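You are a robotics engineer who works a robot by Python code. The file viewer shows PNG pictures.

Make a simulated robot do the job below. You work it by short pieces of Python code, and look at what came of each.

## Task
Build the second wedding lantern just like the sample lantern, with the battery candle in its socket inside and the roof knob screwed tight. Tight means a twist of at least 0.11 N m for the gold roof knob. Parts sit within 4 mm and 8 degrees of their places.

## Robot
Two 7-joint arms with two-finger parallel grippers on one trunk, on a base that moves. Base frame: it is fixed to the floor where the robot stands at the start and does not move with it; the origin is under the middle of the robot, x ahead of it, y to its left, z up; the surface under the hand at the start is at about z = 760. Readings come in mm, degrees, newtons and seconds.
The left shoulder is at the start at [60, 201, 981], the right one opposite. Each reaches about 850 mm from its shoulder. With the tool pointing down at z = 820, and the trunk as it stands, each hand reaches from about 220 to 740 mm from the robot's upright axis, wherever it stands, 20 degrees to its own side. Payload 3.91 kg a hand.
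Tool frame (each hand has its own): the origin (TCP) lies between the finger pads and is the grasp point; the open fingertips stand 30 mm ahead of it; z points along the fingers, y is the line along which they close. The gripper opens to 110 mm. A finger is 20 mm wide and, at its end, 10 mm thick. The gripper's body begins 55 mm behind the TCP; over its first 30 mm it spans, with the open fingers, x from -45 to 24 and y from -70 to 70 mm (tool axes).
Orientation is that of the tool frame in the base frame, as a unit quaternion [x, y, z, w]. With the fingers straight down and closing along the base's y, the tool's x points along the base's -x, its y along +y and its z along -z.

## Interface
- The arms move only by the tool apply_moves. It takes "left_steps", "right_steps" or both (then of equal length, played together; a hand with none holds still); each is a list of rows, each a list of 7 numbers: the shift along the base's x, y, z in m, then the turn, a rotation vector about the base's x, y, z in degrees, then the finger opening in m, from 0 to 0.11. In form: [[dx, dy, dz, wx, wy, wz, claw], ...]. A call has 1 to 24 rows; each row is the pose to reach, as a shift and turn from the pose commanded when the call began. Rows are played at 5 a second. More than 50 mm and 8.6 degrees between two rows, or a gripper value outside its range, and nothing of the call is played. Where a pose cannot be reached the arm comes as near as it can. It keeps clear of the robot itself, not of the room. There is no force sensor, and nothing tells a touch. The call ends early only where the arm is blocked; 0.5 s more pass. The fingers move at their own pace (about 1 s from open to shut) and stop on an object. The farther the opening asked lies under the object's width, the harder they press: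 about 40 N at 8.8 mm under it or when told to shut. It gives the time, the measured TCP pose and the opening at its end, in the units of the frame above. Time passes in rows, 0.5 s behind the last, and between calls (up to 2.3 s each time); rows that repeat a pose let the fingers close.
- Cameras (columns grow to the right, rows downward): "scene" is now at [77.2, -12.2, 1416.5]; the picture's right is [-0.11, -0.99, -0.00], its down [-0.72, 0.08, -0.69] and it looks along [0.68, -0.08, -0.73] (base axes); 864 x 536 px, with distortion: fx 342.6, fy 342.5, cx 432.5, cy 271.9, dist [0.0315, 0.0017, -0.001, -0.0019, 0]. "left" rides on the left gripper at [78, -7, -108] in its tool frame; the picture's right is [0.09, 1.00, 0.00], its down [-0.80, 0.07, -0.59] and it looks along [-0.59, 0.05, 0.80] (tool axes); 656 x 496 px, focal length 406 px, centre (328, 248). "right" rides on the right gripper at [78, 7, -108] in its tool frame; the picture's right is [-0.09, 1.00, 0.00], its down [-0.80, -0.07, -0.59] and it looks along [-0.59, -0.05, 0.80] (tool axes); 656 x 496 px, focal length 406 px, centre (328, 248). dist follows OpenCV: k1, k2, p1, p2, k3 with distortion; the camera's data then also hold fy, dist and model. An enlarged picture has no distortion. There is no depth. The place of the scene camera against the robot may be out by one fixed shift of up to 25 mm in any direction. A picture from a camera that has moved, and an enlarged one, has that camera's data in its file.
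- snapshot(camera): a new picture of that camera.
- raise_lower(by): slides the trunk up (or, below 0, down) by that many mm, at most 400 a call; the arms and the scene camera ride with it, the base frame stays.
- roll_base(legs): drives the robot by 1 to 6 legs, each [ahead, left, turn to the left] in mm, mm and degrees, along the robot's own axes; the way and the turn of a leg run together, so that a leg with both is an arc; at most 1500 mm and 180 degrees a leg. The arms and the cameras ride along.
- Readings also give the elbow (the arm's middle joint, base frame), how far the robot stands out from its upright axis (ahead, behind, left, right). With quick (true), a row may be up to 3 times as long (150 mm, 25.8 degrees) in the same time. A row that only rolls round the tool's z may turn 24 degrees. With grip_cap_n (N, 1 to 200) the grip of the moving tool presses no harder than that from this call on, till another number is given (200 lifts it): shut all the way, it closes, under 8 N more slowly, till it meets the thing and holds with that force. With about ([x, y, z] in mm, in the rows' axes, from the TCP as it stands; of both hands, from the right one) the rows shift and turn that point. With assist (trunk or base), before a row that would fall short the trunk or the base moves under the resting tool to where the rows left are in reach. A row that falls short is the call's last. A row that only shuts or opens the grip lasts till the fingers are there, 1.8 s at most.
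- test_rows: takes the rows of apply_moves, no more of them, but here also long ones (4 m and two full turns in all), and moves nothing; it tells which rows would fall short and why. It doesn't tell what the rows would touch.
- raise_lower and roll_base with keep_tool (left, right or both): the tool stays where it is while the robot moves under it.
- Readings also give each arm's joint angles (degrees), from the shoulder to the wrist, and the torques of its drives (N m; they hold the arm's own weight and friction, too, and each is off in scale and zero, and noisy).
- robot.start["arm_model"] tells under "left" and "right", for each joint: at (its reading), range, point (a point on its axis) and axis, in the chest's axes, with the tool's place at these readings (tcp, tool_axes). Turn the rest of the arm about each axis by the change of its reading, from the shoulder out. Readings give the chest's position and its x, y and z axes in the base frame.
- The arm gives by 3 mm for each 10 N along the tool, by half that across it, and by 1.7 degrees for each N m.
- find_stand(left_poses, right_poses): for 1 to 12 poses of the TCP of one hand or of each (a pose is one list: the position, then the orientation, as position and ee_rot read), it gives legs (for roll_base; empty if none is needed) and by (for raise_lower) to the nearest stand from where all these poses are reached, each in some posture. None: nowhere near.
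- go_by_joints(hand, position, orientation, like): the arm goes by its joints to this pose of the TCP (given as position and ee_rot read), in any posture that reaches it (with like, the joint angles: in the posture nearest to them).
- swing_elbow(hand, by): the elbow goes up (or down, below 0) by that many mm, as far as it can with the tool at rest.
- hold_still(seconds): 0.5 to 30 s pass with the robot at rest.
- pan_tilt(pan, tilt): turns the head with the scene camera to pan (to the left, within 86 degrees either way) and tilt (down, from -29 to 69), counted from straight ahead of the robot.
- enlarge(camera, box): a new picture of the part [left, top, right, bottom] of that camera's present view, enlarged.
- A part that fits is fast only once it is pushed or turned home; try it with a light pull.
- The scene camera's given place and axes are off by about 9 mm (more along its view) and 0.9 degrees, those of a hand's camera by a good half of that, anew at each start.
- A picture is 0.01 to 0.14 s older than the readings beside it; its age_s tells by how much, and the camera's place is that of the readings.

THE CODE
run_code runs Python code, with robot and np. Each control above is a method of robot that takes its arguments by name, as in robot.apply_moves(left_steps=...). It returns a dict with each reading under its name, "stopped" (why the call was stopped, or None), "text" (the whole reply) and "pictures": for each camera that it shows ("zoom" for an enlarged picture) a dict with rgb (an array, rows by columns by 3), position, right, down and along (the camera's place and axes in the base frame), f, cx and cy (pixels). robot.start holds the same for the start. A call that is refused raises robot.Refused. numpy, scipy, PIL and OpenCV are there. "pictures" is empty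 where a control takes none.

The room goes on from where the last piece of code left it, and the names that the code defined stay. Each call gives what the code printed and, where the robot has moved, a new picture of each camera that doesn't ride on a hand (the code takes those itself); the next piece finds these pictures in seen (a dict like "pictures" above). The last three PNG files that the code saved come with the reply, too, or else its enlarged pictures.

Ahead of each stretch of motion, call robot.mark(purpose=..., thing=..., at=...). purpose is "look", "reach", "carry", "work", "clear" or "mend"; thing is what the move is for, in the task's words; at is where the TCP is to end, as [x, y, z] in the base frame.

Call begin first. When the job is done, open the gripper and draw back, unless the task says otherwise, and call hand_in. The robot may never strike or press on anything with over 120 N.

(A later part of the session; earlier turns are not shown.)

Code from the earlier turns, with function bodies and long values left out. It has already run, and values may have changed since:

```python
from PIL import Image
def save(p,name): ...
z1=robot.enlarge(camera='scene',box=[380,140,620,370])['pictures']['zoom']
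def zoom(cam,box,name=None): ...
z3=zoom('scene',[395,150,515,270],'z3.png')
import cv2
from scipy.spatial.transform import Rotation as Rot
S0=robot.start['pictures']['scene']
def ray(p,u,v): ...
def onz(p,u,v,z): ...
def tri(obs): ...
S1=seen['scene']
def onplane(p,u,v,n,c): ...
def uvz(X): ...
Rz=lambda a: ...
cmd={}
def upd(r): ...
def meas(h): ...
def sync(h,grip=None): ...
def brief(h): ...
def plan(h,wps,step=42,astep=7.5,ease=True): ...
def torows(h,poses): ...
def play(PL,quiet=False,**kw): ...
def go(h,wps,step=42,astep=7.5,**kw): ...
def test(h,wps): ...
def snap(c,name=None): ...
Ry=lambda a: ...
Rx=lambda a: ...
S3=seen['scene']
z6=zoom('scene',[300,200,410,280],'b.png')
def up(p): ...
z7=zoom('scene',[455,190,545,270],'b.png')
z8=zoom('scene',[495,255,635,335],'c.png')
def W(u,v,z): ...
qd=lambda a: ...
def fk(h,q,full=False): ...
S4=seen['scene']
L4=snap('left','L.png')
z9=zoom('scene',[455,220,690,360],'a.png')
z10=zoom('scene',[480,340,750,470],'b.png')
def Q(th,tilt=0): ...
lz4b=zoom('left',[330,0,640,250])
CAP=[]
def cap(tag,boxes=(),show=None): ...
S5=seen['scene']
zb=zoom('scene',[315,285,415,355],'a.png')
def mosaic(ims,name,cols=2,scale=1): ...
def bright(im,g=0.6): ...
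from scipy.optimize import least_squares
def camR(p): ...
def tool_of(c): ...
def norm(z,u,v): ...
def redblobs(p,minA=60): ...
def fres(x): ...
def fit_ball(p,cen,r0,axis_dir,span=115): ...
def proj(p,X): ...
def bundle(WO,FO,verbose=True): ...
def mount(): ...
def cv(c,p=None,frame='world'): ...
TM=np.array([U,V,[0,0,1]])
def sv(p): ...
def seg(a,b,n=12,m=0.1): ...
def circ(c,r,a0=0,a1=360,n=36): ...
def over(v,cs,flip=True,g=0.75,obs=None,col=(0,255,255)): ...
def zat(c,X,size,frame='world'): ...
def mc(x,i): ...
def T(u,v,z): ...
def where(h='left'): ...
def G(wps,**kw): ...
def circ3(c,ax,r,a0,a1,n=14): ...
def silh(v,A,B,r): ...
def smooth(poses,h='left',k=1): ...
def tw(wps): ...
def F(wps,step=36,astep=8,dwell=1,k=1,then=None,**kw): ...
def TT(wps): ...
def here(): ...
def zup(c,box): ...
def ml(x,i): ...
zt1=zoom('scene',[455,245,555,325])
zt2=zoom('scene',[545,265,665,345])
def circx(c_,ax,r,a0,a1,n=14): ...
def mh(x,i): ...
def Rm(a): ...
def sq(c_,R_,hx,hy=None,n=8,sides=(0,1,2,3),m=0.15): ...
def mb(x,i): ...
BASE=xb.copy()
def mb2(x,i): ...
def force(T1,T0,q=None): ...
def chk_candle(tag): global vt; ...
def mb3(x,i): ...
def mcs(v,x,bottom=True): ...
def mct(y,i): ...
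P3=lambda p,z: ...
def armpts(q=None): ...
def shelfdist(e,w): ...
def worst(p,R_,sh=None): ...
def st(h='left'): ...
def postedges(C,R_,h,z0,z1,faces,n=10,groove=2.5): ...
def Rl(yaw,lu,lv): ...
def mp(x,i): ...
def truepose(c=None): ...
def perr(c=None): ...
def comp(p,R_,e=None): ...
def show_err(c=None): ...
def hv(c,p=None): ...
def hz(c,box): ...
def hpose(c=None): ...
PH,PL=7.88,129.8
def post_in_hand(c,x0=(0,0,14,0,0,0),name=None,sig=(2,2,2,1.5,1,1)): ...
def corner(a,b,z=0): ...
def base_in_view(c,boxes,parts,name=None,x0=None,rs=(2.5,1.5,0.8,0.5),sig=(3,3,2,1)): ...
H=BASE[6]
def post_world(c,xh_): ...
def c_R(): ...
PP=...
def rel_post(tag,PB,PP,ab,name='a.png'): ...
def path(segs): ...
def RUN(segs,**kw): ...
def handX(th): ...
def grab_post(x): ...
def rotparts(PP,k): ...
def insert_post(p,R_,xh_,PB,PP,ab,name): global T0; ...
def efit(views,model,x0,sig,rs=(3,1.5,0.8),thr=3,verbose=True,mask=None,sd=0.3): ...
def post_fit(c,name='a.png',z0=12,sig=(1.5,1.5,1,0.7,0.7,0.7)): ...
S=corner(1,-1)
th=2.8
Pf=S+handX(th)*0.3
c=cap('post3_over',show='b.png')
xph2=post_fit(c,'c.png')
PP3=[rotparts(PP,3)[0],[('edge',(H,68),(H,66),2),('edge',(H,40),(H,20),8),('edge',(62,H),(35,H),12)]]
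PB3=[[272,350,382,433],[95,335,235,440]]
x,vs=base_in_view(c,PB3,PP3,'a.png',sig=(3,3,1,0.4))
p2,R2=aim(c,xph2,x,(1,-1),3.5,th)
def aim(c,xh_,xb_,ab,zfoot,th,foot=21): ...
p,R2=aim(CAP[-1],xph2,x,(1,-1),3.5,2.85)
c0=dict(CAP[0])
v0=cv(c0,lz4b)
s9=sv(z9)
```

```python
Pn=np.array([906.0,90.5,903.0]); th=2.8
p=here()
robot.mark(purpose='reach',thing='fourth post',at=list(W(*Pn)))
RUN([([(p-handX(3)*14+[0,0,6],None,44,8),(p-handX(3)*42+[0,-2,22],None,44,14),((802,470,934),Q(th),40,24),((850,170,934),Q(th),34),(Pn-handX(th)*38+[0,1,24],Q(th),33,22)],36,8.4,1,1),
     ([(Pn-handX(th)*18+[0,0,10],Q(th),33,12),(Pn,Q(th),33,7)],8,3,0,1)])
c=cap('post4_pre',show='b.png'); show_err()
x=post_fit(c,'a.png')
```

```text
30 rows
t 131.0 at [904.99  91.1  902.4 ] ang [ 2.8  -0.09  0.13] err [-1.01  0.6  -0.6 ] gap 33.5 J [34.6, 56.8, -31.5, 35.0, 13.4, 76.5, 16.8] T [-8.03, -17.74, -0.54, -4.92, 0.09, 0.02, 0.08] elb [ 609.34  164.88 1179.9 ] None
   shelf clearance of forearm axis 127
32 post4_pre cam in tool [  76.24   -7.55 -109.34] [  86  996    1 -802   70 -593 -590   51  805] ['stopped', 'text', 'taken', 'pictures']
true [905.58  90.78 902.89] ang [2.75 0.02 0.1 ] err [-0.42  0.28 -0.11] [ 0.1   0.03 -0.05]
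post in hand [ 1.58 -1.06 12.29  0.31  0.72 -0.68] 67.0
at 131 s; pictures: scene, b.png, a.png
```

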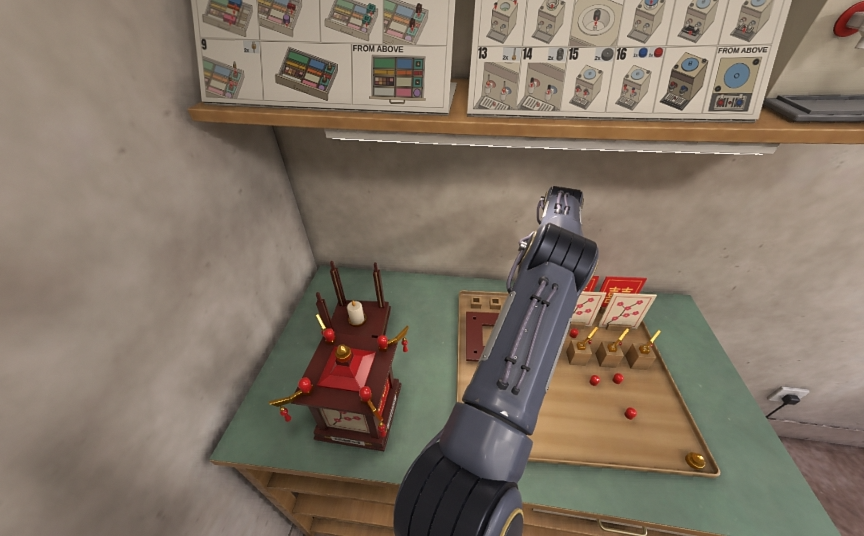

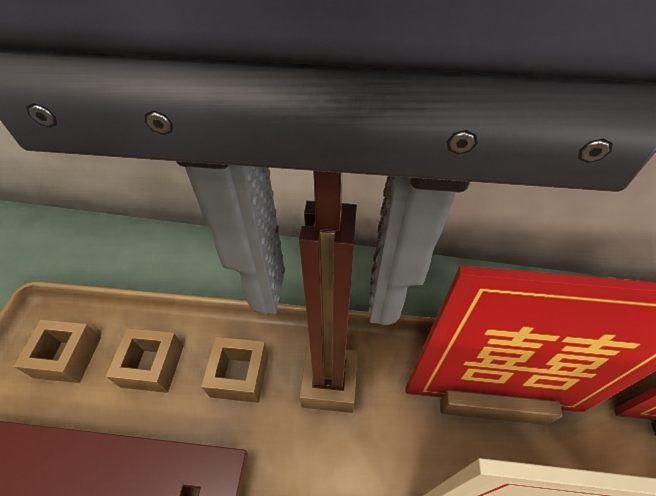

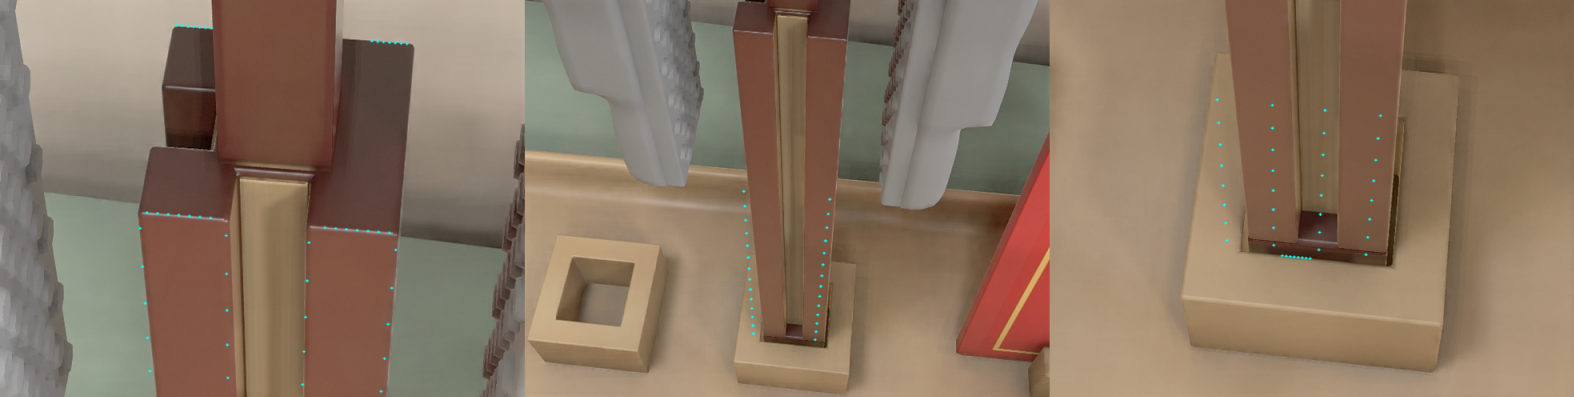

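```python
c=CAP[-1]
r32=zup(c,[395,250,656,440]); f32=zup(c,[410,410,656,496]); fr32=zup(c,[0,400,270,496])
x[1]=-1.35; x[0]=1.0
p=grab_post(x)
BASE[:4]=[783.3,569.8,794.3,2.82]
S=corner(-1,-1); print(S)
robot.mark(purpose='carry',thing='fourth post to the front right socket',at=list(W(S[0],S[1],911)))
th=-87.15; Pf=S+handX(th)*0.3
RUN([([(p+[0,0,20],None,0,6),(p+[0,0,41],None,0,11)],8,3,0,0),
     ([((880,150,944),Q(0),0),((800,310,945),Q(-45),0),((748,440,947),Q(th),0),(P3(Pf,947)-[-2,12,0],Q(th),0,18),(P3(Pf,939),Q(th),0,8)],32,8.4,1,2)])
c=cap('post4_over',show='b.png'); show_err()
xph2=post_fit(c,'c.png'); xph2[3]=0
PP4=rotparts([PP[0],[('edge',(-40,H),(-20,H),8),('edge',(-H,48),(-H,25),12)]],2)
x,vs=base_in_view(c,PB3,PP4,'a.png',sig=(3,3,1,0.4))
p2,R2=aim(c,xph2,x,(-1,-1),3.5,th); print(p2-here())
```

```text
t 131.8 at [907.59  89.98 903.5 ] ang [2.8 0.  0. ] err [-0.27  0.75  0.5 ] gap 15.2 J [35.1, 57.6, -31.4, 33.0, 13.5, 77.6, 17.0] T [-7.17, -17.78, -0.78, -4.97, 0.0, 0.06, 0.1] elb [ 610.85  165.7  1175.1 ] None
   shelf clearance of forearm axis 129
[731.4  512.52 794.3 ]
31 rows
t 138.6 at [731.04 512.   939.5 ] ang [-87.01   0.29  -0.21] err [-0.37 -0.22  0.5 ] gap 15.2 J [78.4, 20.6, -21.2, 85.2, 11.6, 55.8, -124.1] T [-0.8, -13.57, -1.12, -4.28, -0.1, -0.01, 0.14] elb [ 522.28  355.91 1322.3 ] None
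   shelf clearance of forearm axis 125
33 post4_over cam in tool [  78.85   -6.25 -108.88] [  88  996   -1 -800   70 -596 -593   54  803] ['stopped', 'text', 'taken', 'pictures']
true [731.42 512.66 939.83] ang [-86.99   0.3   -0.18] err [0.01 0.44 0.83] [0.3  0.19 0.16]
post in hand [-0.9   0.07 11.82  0.    0.11  0.18] 105.0
fit [782.21 569.74 793.48   2.73] n 41 inl 0.95 med 0.03
foot - socket [0.25 2.   7.39] lean [ 0.38 -0.4 ]
[-1.18 -1.04 -3.88]
at 139 s; pictures: scene, b.png, c.png, a.png
```

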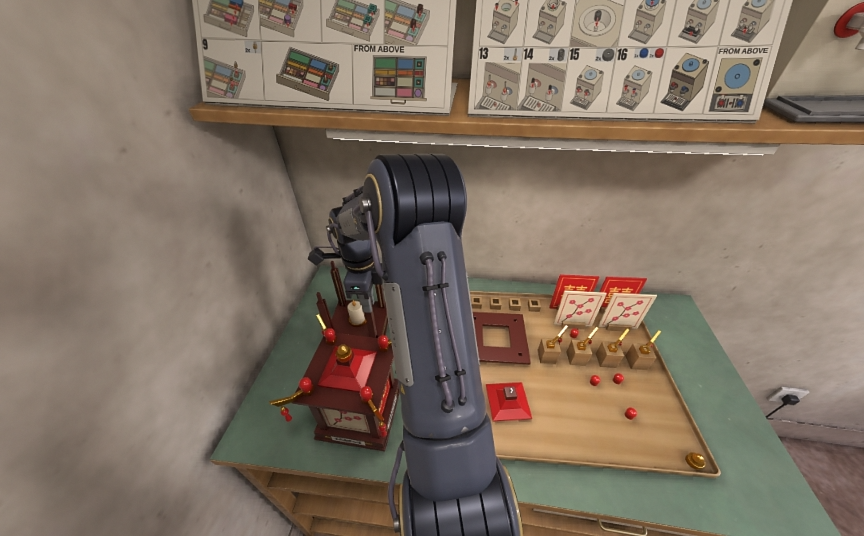

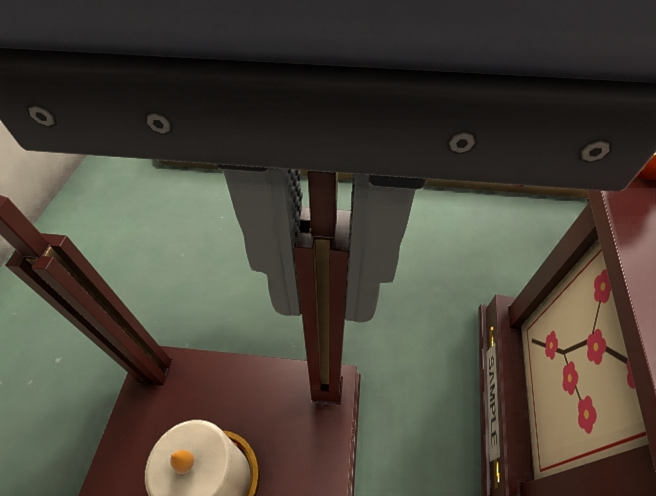

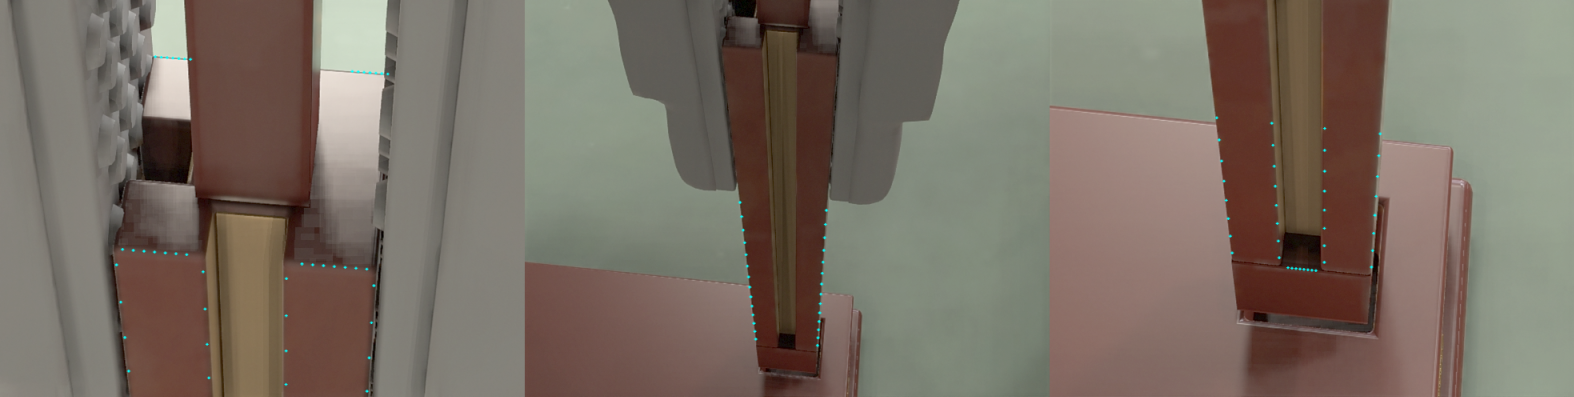

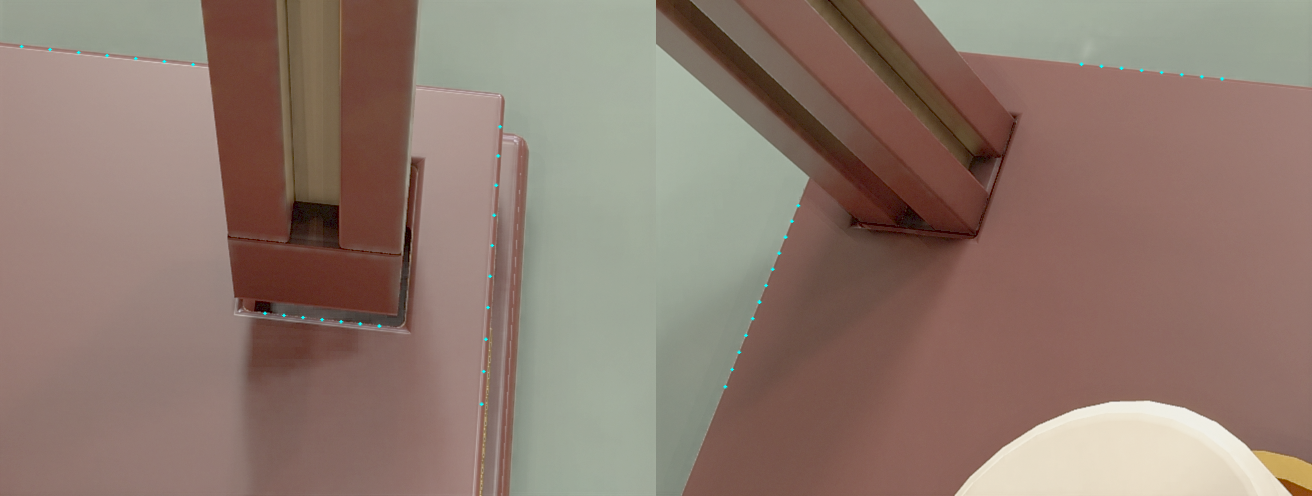

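```python
xph2[4]-=0.25
p,R2=aim(CAP[-1],xph2,x,(-1,-1),3.5,th); print(p-here())
G([(p,R2,None),(None,None,None)])
c=cap('post4_over2'); 
x,vs=base_in_view(c,PB3,PP4,'a.png',sig=(3,3,1,0.4))
p2,R3=aim(c,xph2,x,(-1,-1),3.5,th); print(p2-here())
```

```text
foot - socket [0.29 1.34 7.39] lean [ 0.37 -0.15]
[-1.18 -0.99 -3.88]
t 139.4 at [728.9  512.22 935.3 ] ang [-87.01  -0.36   0.31] err [-1.33  0.99  0.18] gap 15.2 J [78.9, 20.7, -20.9, 86.1, 12.5, 54.8, -125.0] T [-0.09, -13.55, -0.96, -4.28, 0.11, 0.0, 0.06] elb [ 523.41  356.04 1320.4 ] None
   shelf clearance of forearm axis 130
34 post4_over2 cam in tool [  77.38   -6.25 -108.72] [  85  996    0 -803   69 -592 -589   50  806] ['stopped', 'text', 'taken', 'pictures']
fit [781.79 570.33 793.7    2.55] n 44 inl 0.80 med 0.04
foot - socket [-0.16 -0.97  2.78] lean [-0.11  0.34]
[0.16 0.97 0.72]
at 139 s; pictures: scene, a.png
```

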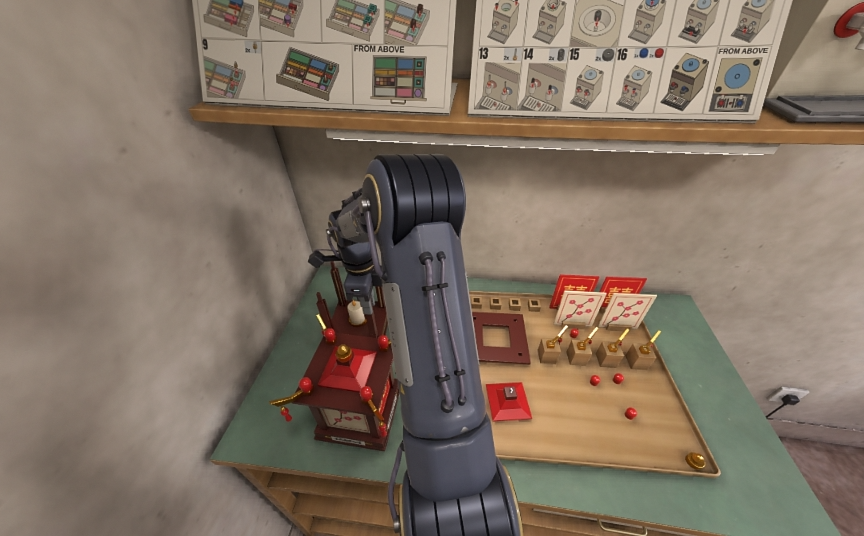

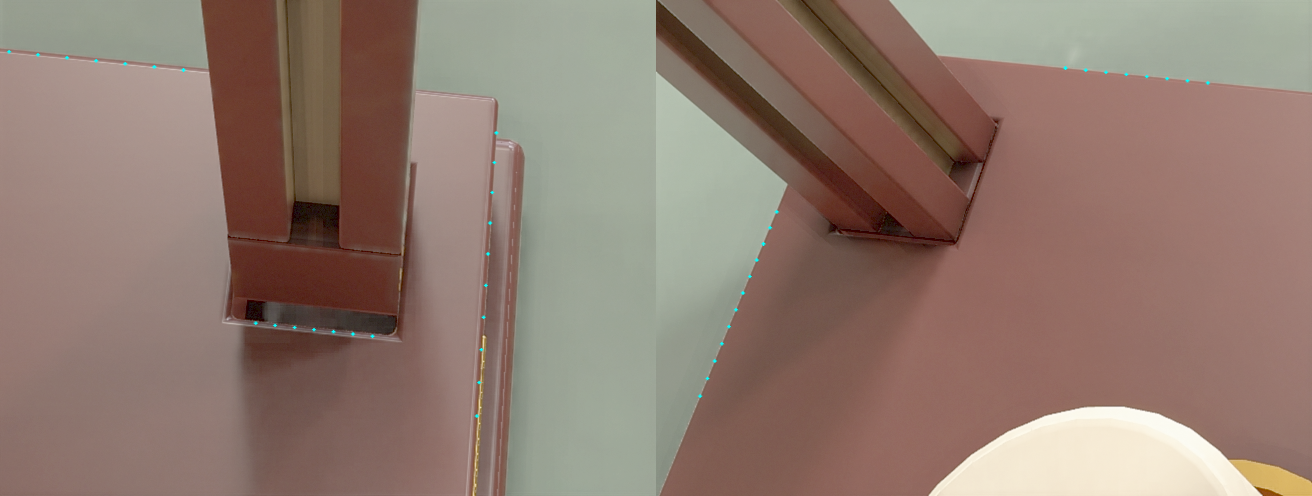

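```python
p=here()+[0.15,0.7,0]
G([(p,None,None)])
ok=insert_post(p,cmd['left'][1],xph2,PB3,PP4,(-1,-1),'fourth post')
```

```text
t 139.8 at [730.43 511.65 936.3 ] ang [-87.01  -0.36   0.31] err [ 0.05 -0.28  1.18] gap 15.2 J [78.9, 20.7, -20.9, 85.9, 12.4, 54.9, -124.9] T [-0.98, -12.87, -1.07, -4.65, -0.05, 0.09, 0.13] elb [ 526.62  356.89 1319.  ] None
   shelf clearance of forearm axis 129
t 141.0 at [729.67 512.2  927.9 ] ang [-87.01  -0.36   0.31] err [-0.72  0.27  1.42] gap 15.2 J [79.0, 21.6, -20.7, 86.3, 12.7, 53.8, -125.0] T [-0.05, -13.88, -0.79, -4.43, 0.15, -0.04, 0.05] elb [ 527.18  360.35 1315.1 ] None
   shelf clearance of forearm axis 134
push [-1.34 -0.08  2.15] 1.4225438202819305
t 142.5 at [729.44 512.22 910.2 ] ang [-87.01  -0.27   0.37] err [-0.94  0.29  8.72] gap 15.2 J [79.6, 23.7, -20.2, 86.6, 13.7, 51.5, -125.6] T [-1.0, -7.58, -0.15, -1.56, 0.08, -0.34, 0.14] elb [ 536.37  360.79 1308.4 ] None
   shelf clearance of forearm axis 143
push [  0.14  -0.1  -11.95]
35 fourth post cam in tool [  76.49   -4.6  -108.79] [  86  996    0 -801   70 -594 -592   51  804] ['stopped', 'text', 'taken', 'pictures']
fit [782.5  569.89 794.27   2.77] n 23 inl 0.96 med 0.11
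fit [-1.31  0.05 12.49  0.09  0.09  0.29] n 95 inl 0.89 med 0.10
tcp [730.63 511.78 910.47] plug line - socket [ 0.18  0.2  -1.11] lean [-0.09  0.12]
at 143 s; pictures: scene, a.png
```

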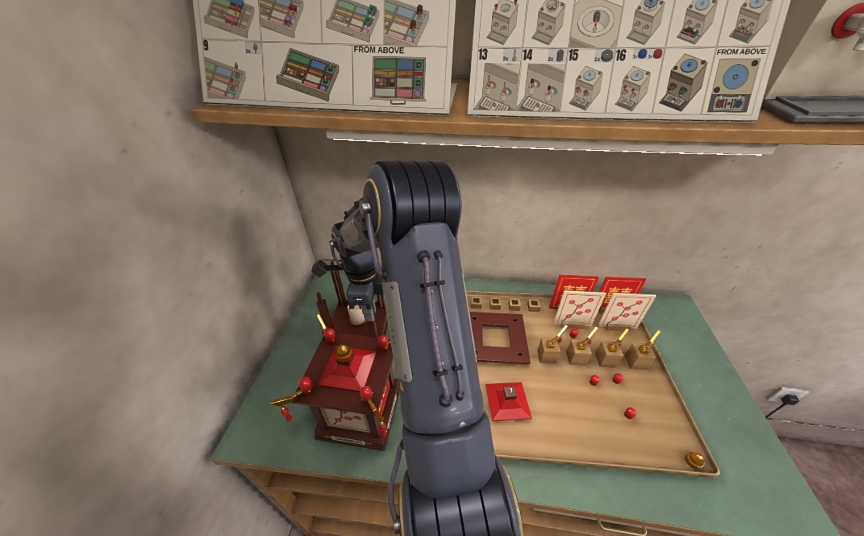

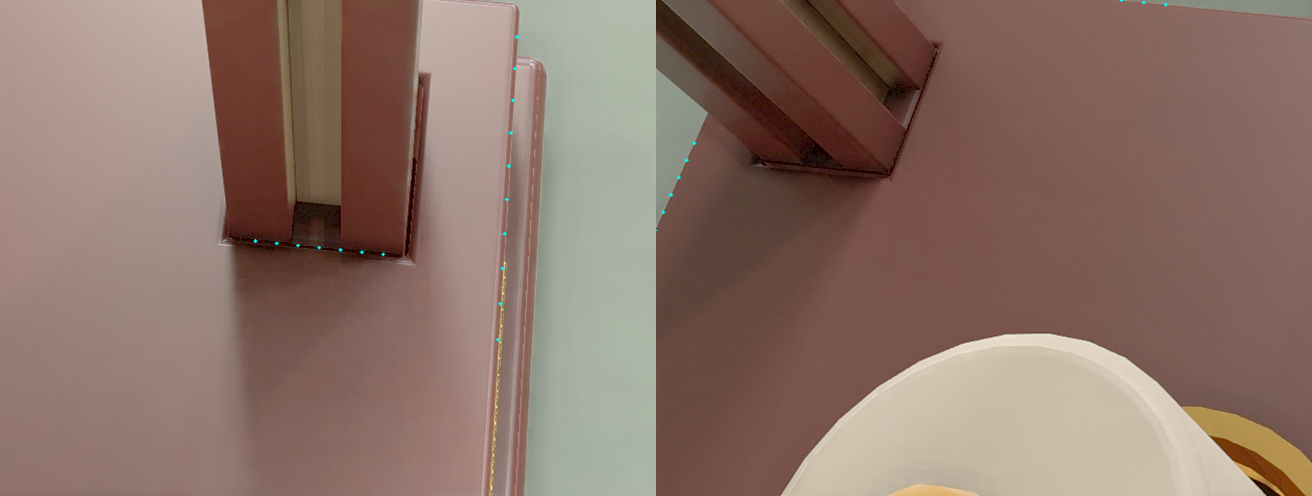

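```python
robot.mark(purpose='clear',thing='fourth post',at=list(W(730,555,935)))
G([(P3(p,909),None,None,8),(None,None,44)])
BASE[:4]=[783.0,570.0,794.3,2.8]
def bc(a,b): return BASE[:3]+Rm(BASE[3])@np.array([a,b,0])
KP=dict(bBL=bc(H,H),bBR=bc(H,-H),bFR=bc(-H,-H),hBL=corner(1,1),hBR=corner(1,-1),fBL=[854.4,280.9,781.8],fh=[834.0,256.5,782.0],cA=[679.3,-27.1,780],cB=[690.4,-81.3,780],cC=[607.9,-83.7,780])
OB=[(z6,0,dict(bBL=(364,152),bBR=(632,203),bFR=(494,390),hBL=(377,175),hBR=(586,216))),(zb,1,dict(bBL=(228,109),bBR=(610,125),hBL=(261,144),hBR=(557,156))),
 (z7,0,dict(t1=(207,37),t4=(614,103),fBL=(99,399),fh=(133,438))),(z9,1,dict(t1=(108,47),t4=(369,56),fBL=(49,271),fh=(82,296))),(z3,0,dict(t1=(312,54),t4=(586,83),fBL=(258,308),fh=(284,332))),
 (z10,1,dict(cA=(412,122),cB=(492,115),cC=(539,229))),(z1,0,dict(cA=(467,330),cB=(520,332),cC=(517,393))),(z8,0,dict(cA=(323,426),cB=(472,445))),(zt1,1,dict(t1=(270,75),t4=(708,93),fBL=(171,443),fh=(227,487)))]
def scal(p,stand,x):
    M=camR(p); Rb=Rm(0 if stand==0 else -86.8); q=dict(p)
    M2=TM@M@Rot.from_rotvec(x[3:6],degrees=True).as_matrix()
    q['position']=TM@(np.array(p['position'])+M@x[:3]+Rb@x[6:9]); q['right'],q['down'],q['along']=M2.T
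    return q
def fs(x):
    K=dict(KP,t1=[899.9,254.0,x[9]],t4=[907.0,89.3,x[9]]); res=[]
    for p,sd_,o in OB:
        q=scal(p,sd_,x)
        for n,uv in o.items(): res+=list((proj(q,np.array(K[n],float))[0]-uv)/q['f']*900/1.0)
    return np.r_[res,x[:3]/8,x[3:6]/0.7,x[6:9]/12]
s=least_squares(fs,np.r_[np.zeros(9),946],loss='soft_l1',f_scale=1.5); SC=s.x
print(SC,np.sqrt(np.diag(np.linalg.inv(s.jac.T@s.jac))),np.sqrt(np.mean(s.fun**2)))
S7=snap('scene')
sa=zoom('scene',[170,85,370,175]); sb=zoom('scene',[690,100,864,190])
mosaic([sa['rgb'],sb['rgb']],'a.png',cols=1)
def crop(p,box,k=6):
    l,t,r_,b=box; return cv2.resize(p['rgb'][t:b,l:r_],None,fx=k,fy=k,interpolation=cv2.INTER_CUBIC)
mosaic([crop(S3,[310,30,390,70]),crop(S3,[660,55,740,95]),crop(S4,[300,60,380,100]),crop(S4,[760,65,840,105]),crop(S1,[360,220,440,260]),crop(S1,[680,255,760,295]),crop(S5,[310,110,390,150]),crop(S5,[720,125,800,165])],'b.png')
```

```text
t 143.6 at [731.52 510.25 909.9 ] ang [-87.58  -0.11   0.35] err [ 1.14 -1.68  0.9 ] gap 44.0 J [79.6, 23.6, -20.1, 86.7, 13.5, 51.5, -125.9] T [-0.16, -13.88, -1.03, -4.04, 0.07, -0.03, 0.05] elb [ 534.9   359.88 1311.4 ] None
   shelf clearance of forearm axis 143
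[ -3.77  -9.99  -3.11  -0.12   0.22   0.58  -1.38  -1.02  -5.59 946.11] [2.35 4.94 4.44 0.17 0.14 0.08 0.4  0.51 6.5  0.62] 0.5501192342845463
at 144 s; pictures: scene, a.png, b.png
```

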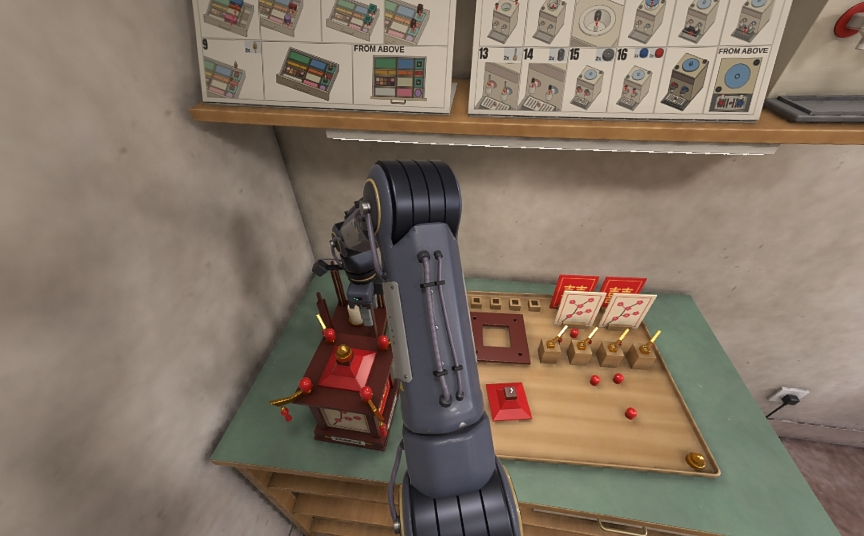

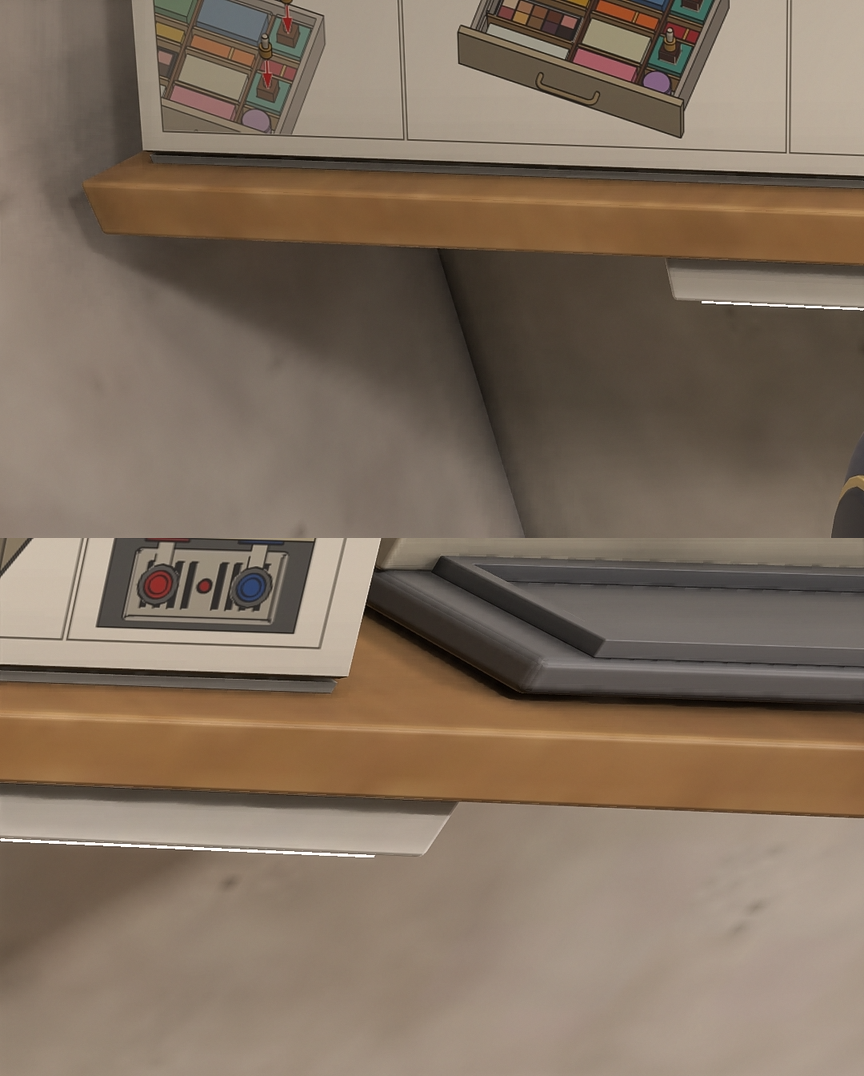

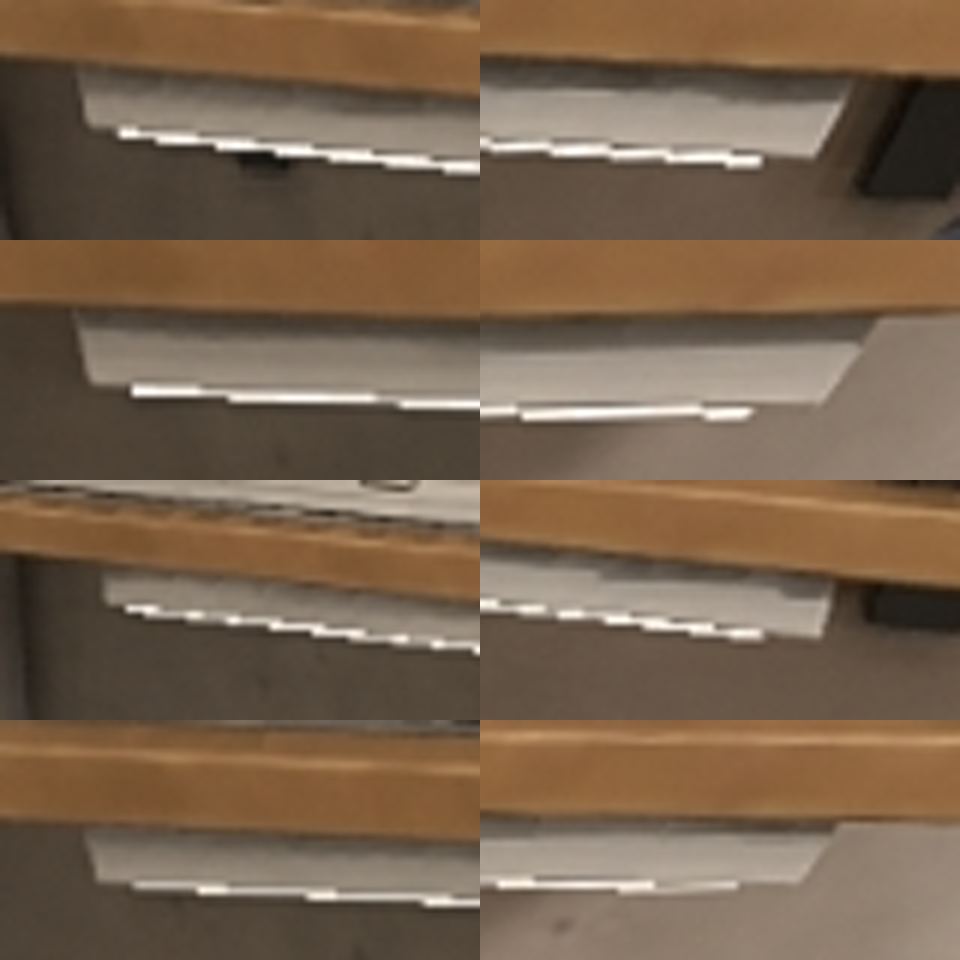

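```python
def cc(box,x,y,col,row): return (box[0]+(x-480*col+0.5)/6-0.5, box[1]+(y-240*row+0.5)/6-0.5)
C3,C4,C1,C5=scal(S3,0,SC),scal(S4,1,SC),scal(S1,0,SC),scal(S5,1,SC); A_,B_=scal(sa,1,SC),scal(sb,1,SC)
print('lamp L',tri([(C3,*cc([310,30],87,126,0,0)),(C4,*cc([300,60],90,385,0,1)),(C1,*cc([360,220],106,603,0,2)),(C5,*cc([310,110],97,880,0,3)),(A_,673,299)]))
print('lamp R',tri([(C3,*cc([660,55],815,158,1,0)),(C4,*cc([760,65],820,403,1,1)),(C1,*cc([680,255],824,637,1,2)),(C5,*cc([720,125],800,883,1,3)),(B_,422,855-538)]))
print('shelf L bot',tri([(C3,233,31),(C4,167,63),(C1,310,226),(A_,105,233)]))
print('shelf L top',tri([(C3,231,21),(C4,163,49),(A_,83,183)]))
for u in (755,765,775): print(u,onplane(A_,600,255,np.array([1.,0,0]),u),onplane(B_,600,807-538,np.array([1.,0,0]),u))
# wrist size in the picture S4
def projd(p,X):
    c=(np.atleast_2d(X)-p['position'])@np.array([p['right'],p['down'],p['along']]).T
    K=np.array([[p['f'],0,p['cx']],[0,p.get('fy',p['f']),p['cy']],[0,0,1]])
    return cv2.projectPoints(c,np.zeros(3),np.zeros(3),K,np.array(p['dist'],float))[0][:,0]
def drawarm(pic,q,chest,axes,box,k=4):
    tcp,Rt,pts_,ax=fk('left',q,True); C=TM@np.array(axes).T; o=TM@np.array(chest); e,w=C@pts_[3]+o,C@pts_[5]+o
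    im=crop(pic,box,k)
    for dz,col in((0,(0,255,0)),(30,(255,255,0)),(40,(0,255,255)),(50,(255,0,255)),(60,(255,0,0))):
        for q_ in projd(pic,e+(w-e)*np.linspace(0,1,21)[:,None]+[0,0,dz]): cv2.circle(im,(int((q_[0]-box[0]+.5)*k),int((q_[1]-box[1]+.5)*k)),2,col,-1)
    return im
Image.fromarray(drawarm(C4,[1.8,-4.6,-28.9,87.1,-1.1,73.8,-56.3],[197.0,196.2,980.6],[[0.057,-0.9984,-0.0008],[0.9984,0.057,-0.0004],[0.0004,-0.0008,1.0]],[400,60,650,260])).save('a.png')
C0=scal(S0,0,SC)
Image.fromarray(drawarm(C0,robot.start['left_joint angles'],robot.start['chest position'],robot.start['chest axes'],[120,80,400,300])).save('b.png')
```

```text
lamp L (array([ 777.11,  546.15, 1286.09]), [1.7, 1.1, 3.0, 0.5, 0.6])
lamp R (array([ 777.  , -150.94, 1284.01]), [1.6, 0.5, 3.3, 0.3, 1.4])
shelf L bot (array([ 782.62,  775.91, 1302.84]), [0.6, 0.4, 2.9, 2.1])
shelf L top (array([ 788.25,  778.83, 1318.78]), [0.6, 1.8, 2.3])
755 [ 755.    560.85 1309.52] [ 755.   -169.35 1306.43]
765 [ 765.    565.64 1305.8 ] [ 765.   -177.98 1302.66]
775 [ 775.    570.43 1302.08] [ 775.   -186.61 1298.88]
at 144 s; pictures: a.png, b.png
```

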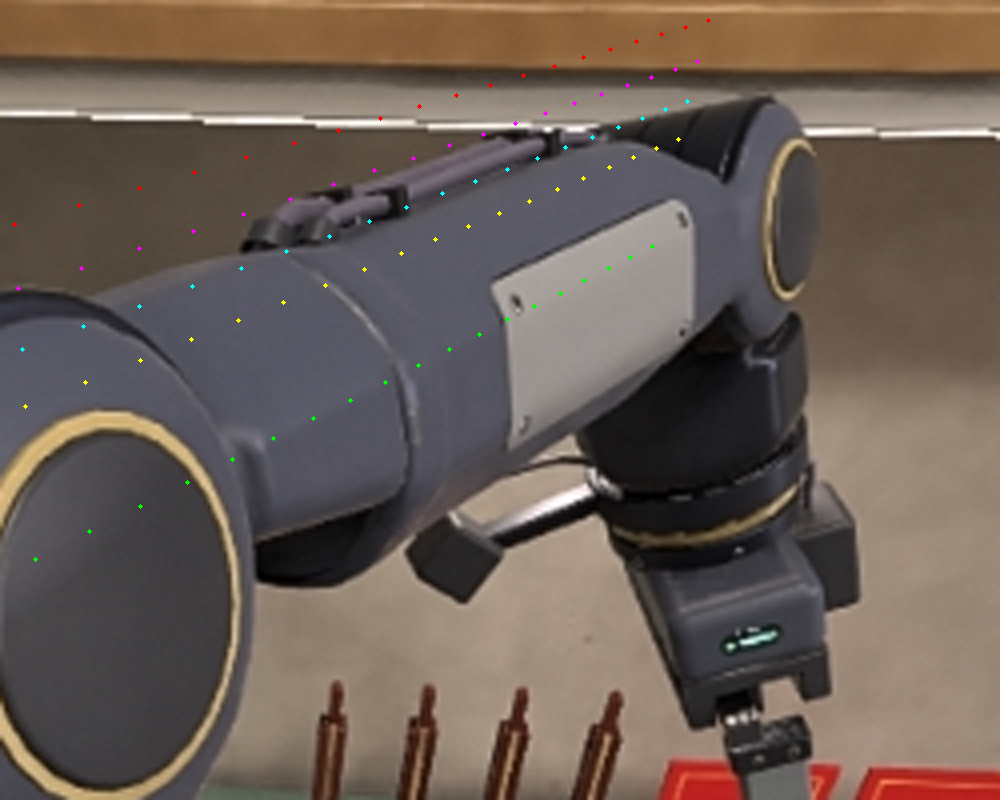

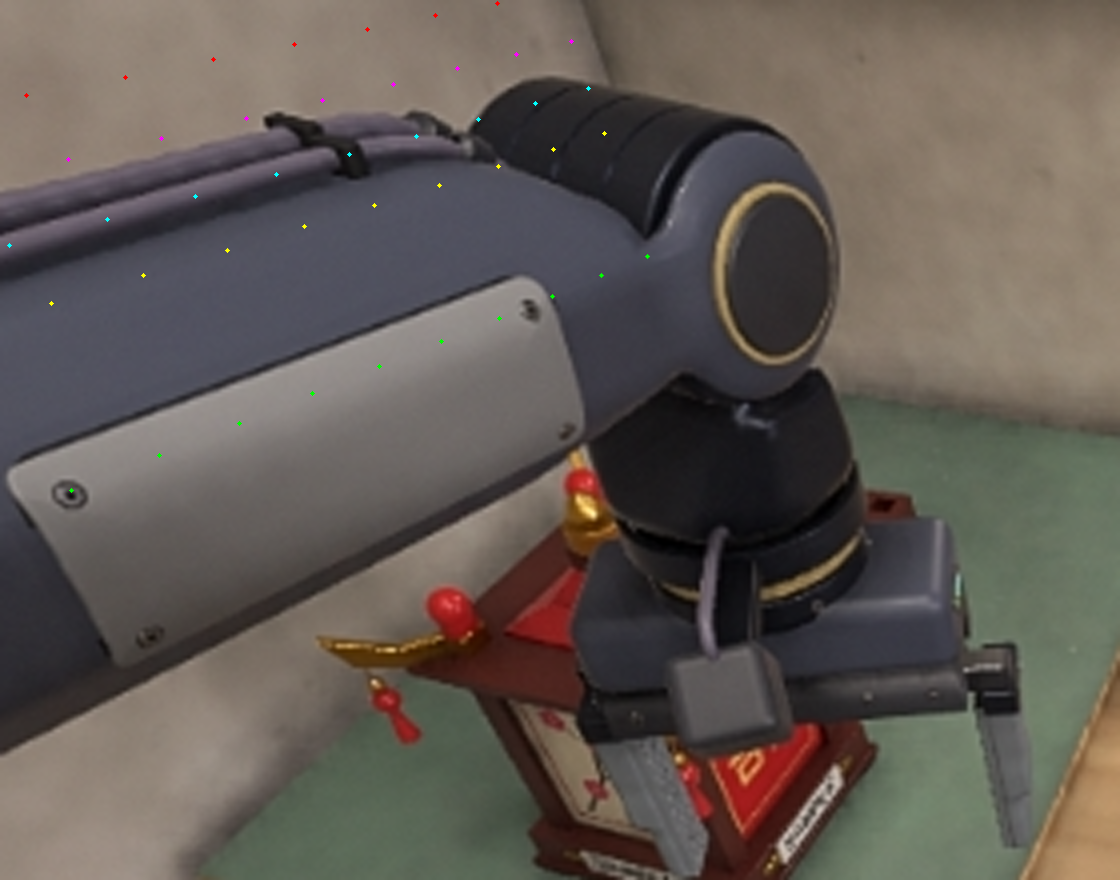

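```python
def shelfdist(e,w):
    P_=e+(w-e)*np.linspace(0,1,40)[:,None]
    dl=np.sqrt(np.clip(777-P_[:,0],0,None)**2+np.clip(1283-P_[:,2],0,None)**2+np.clip(P_[:,1]-548,0,None)**2)
    ds=np.hypot(np.clip(773-P_[:,0],0,None),np.clip(1300-P_[:,2],0,None))
    return min(dl.min(),ds.min())
Z2=scal(zt2,1,SC)
def panel_edges(C,R_,w,h,t,parts,n=10):
    """C: middle of the bottom edge; panel axes: x normal (print faces -x), y along, z up"""
    P_=lambda a,b,z:C+R_@np.array([a*t/2,b,z]); out=[]
    for pt in parts:
        if pt[0]=='top': out.append(seg(P_(pt[1],pt[2]*w/2,h),P_(pt[1],pt[3]*w/2,h),n,0.05))
        if pt[0]=='bot': out.append(seg(P_(pt[1],pt[2]*w/2,0),P_(pt[1],pt[3]*w/2,0),n,0.05))
        if pt[0]=='side': out.append(seg(P_(pt[1],pt[2]*w/2,pt[3]*h),P_(pt[1],pt[2]*w/2,pt[4]*h),n,0.05))
    return out
for n,(u,v) in dict(f1=(1029-864,168),f1r=(1306-864,179),f2=(1353-864,182),f2r=(1637-864,194),r1=(996-864,60),r1r=(1260-864,70),r2=(1304-864,73),r2r=(1573-864,83)).items(): print(n,onz(Z2,u,v,895))
print(onz(Z2,953-864,393,766),onz(Z2,927-864,287,766),onz(Z2,1250-864,410,766),onz(Z2,1517-864,424,766))
mosaic([bright(r32['rgb'],.7),bright(f32['rgb'],.8)],'a.png')
```

```text
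f1 [850.66  40.95 895.  ]
f1r [855.56 -60.01 895.  ]
f2 [855.78 -76.86 895.  ]
f2r [ 860.35 -178.72  895.  ]
r1 [910.41  43.63 895.  ]
r1r [915.25 -57.6  895.  ]
r2 [915.26 -74.17 895.  ]
r2r [ 920.24 -175.89  895.  ]
[848.85  40.09 766.  ] [907.03  42.66 766.  ] [852.65 -78.53 766.  ] [ 856.7  -183.78  766.  ]
at 144 s; pictures: a.png
```

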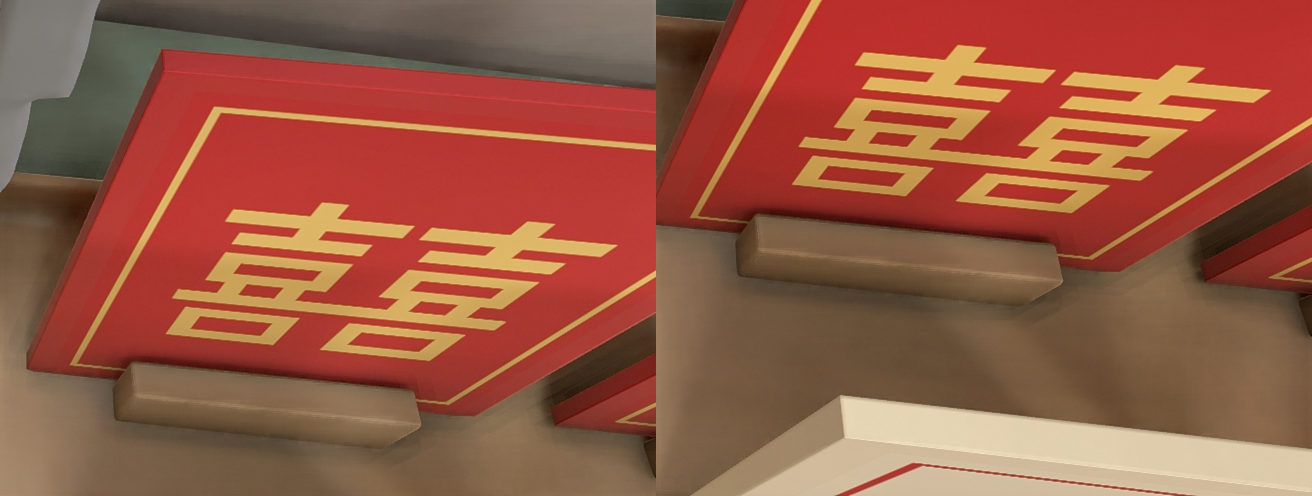

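```python
print(onz(f32,842-656,396,894.5),onz(f32,845-656,437,894.5),onz(f32,654,449,894.5),onz(r32,162,50,894.5),onz(r32,164,71,894.5))
p=here(); th=-87.25
Pn=np.array([851.0,0.5,938.0])
robot.mark(purpose='reach',thing='first blossom panel',at=list(W(851,0.5,849)))
RUN([([(p+[0,0,24],None,48,10),(p+[0,0,88],None,48,18),((745,430,996),Q(th),40,26),((800,220,960),Q(th),32),(Pn+[0,20,4],Q(th),30),(Pn,Q(th),30,10)],36,8.4,1,2)])
c=cap('pan1_hover',show='a.png'); show_err()
zc=zoom('scene',[300,250,410,345],'b.png')
```

```text
[852.55  42.97 894.5 ] [849.1   42.94 894.5 ] [854.48   0.61 894.5 ] [911.25  45.56 894.5 ] [907.88  45.44 894.5 ]
31 rows
t 150.5 at [851.69  -0.23 938.2 ] ang [-87.32   0.25   0.04] err [ 0.69 -0.73  0.2 ] gap 30.3 J [29.1, 51.8, -10.7, 40.4, -8.4, 76.6, -56.2] T [-7.73, -17.13, 0.63, -5.04, 0.0, 0.0, 0.1] elb [ 590.52  155.95 1219.6 ] None
   shelf clearance of forearm axis 114
36 pan1_hover cam in tool [  77.07   -5.21 -106.66] [  88  996    0 -801   71 -595 -592   53  804] ['stopped', 'text', 'taken', 'pictures']
true [852.61  -0.4  937.4 ] ang [-87.31   0.3    0.04] err [ 1.61 -0.9  -0.6 ] [ 0.3  -0.03 -0.06]
at 151 s; pictures: scene, a.png, b.png
```

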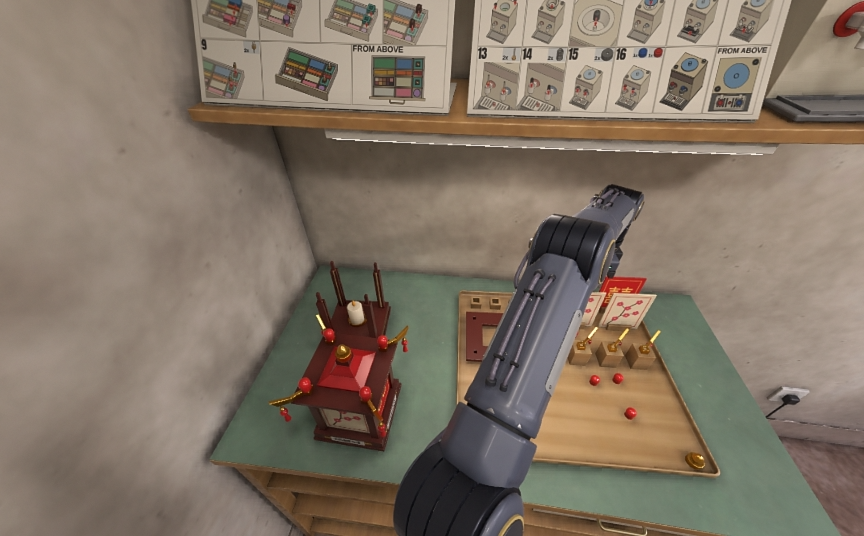

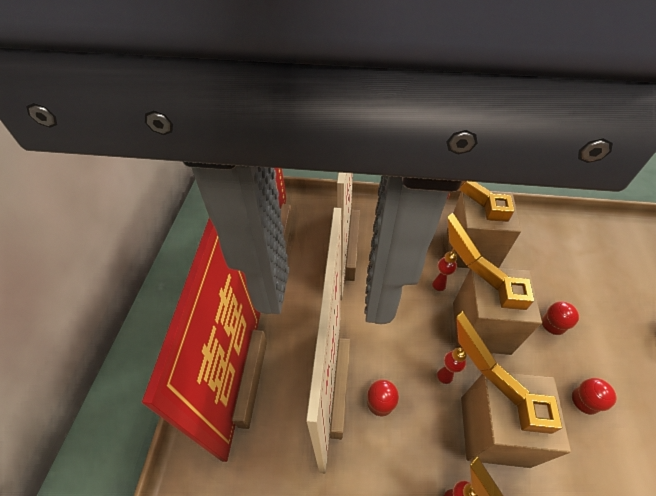

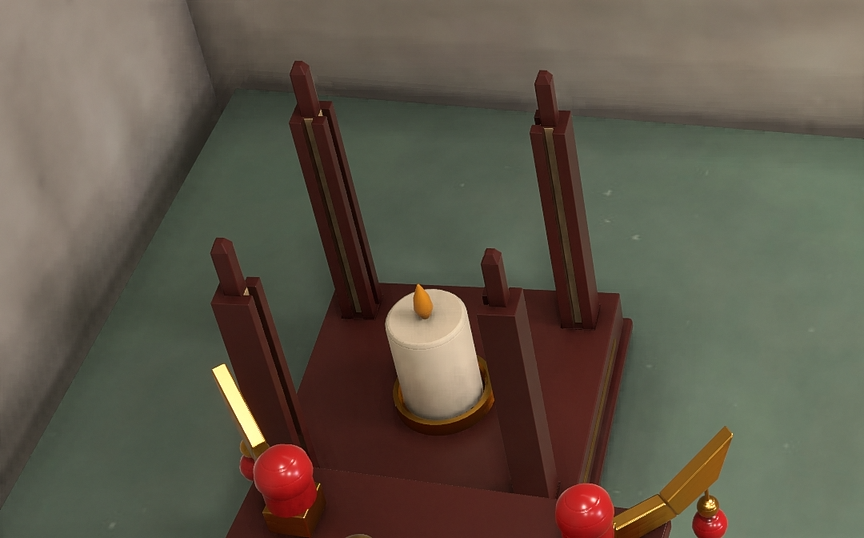

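```python
c=CAP[-1]; ZC4=scal(zc,1,SC)
pa=zup(c,[265,390,385,481]); pb=zup(c,[280,185,390,268]); pc=zup(c,[210,200,440,374]); e36a=zup(c,[425,300,600,470]); e36b=zup(c,[425,170,590,350])
vs=[pa,pb,pc,f32,Z2]
def mpan(x,i):
    C=np.array(x[:3]);R_=Rl(x[3],x[4],0);w,h,t=x[5:8]; P_=lambda a,b,z:C+R_@np.array([a*t/2,b*w/2,z*h])
    if i==0: return panel_edges(C,R_,w,h,t,[('top',1,0.6,1),('side',1,1,0,1),('side',-1,1,0,0.6)])+[seg(P_(-1,1,1),P_(1,1,1),4,.2),seg(P_(-1,1,0),P_(1,1,0),4,.2)]
    if i==1: return panel_edges(C,R_,w,h,t,[('top',1,-1,-0.4),('side',-1,-1,0.7,1)])+[seg(P_(-1,-1,1),P_(1,-1,1),6,.2)]
    if i==2: return panel_edges(C,R_,w,h,t,[('top',1,-1,0.5)])
    if i==3: return panel_edges(C,R_,w,h,t,[('top',1,0.3,1),('top',-1,0.3,1),('side',1,1,0.9,1)])
    return panel_edges(C,R_,w,h,t,[('top',1,-1,1),('side',1,1,0.1,0.9),('side',-1,-1,0.1,0.9)],n=5)
x=efit(vs,mpan,[853,-8.5,766,2.75,0,101,128.5,3.6],[3,3,1.5,1,1,2,2,0.5],rs=(2.5,1.5,0.8,0.5),thr=1.5)
mosaic([over(v,mpan(x,i),False,.9) for i,v in enumerate(vs[:4])],'a.png')
mosaic([bright(e36a['rgb'],.8),bright(e36b['rgb'],.8)],'b.png')
```

```text
fit [850.73  -9.3  765.24   2.26   1.31 102.11 125.64   3.56] n 104 inl 0.88 med 0.08
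at 151 s; pictures: a.png, b.png
```

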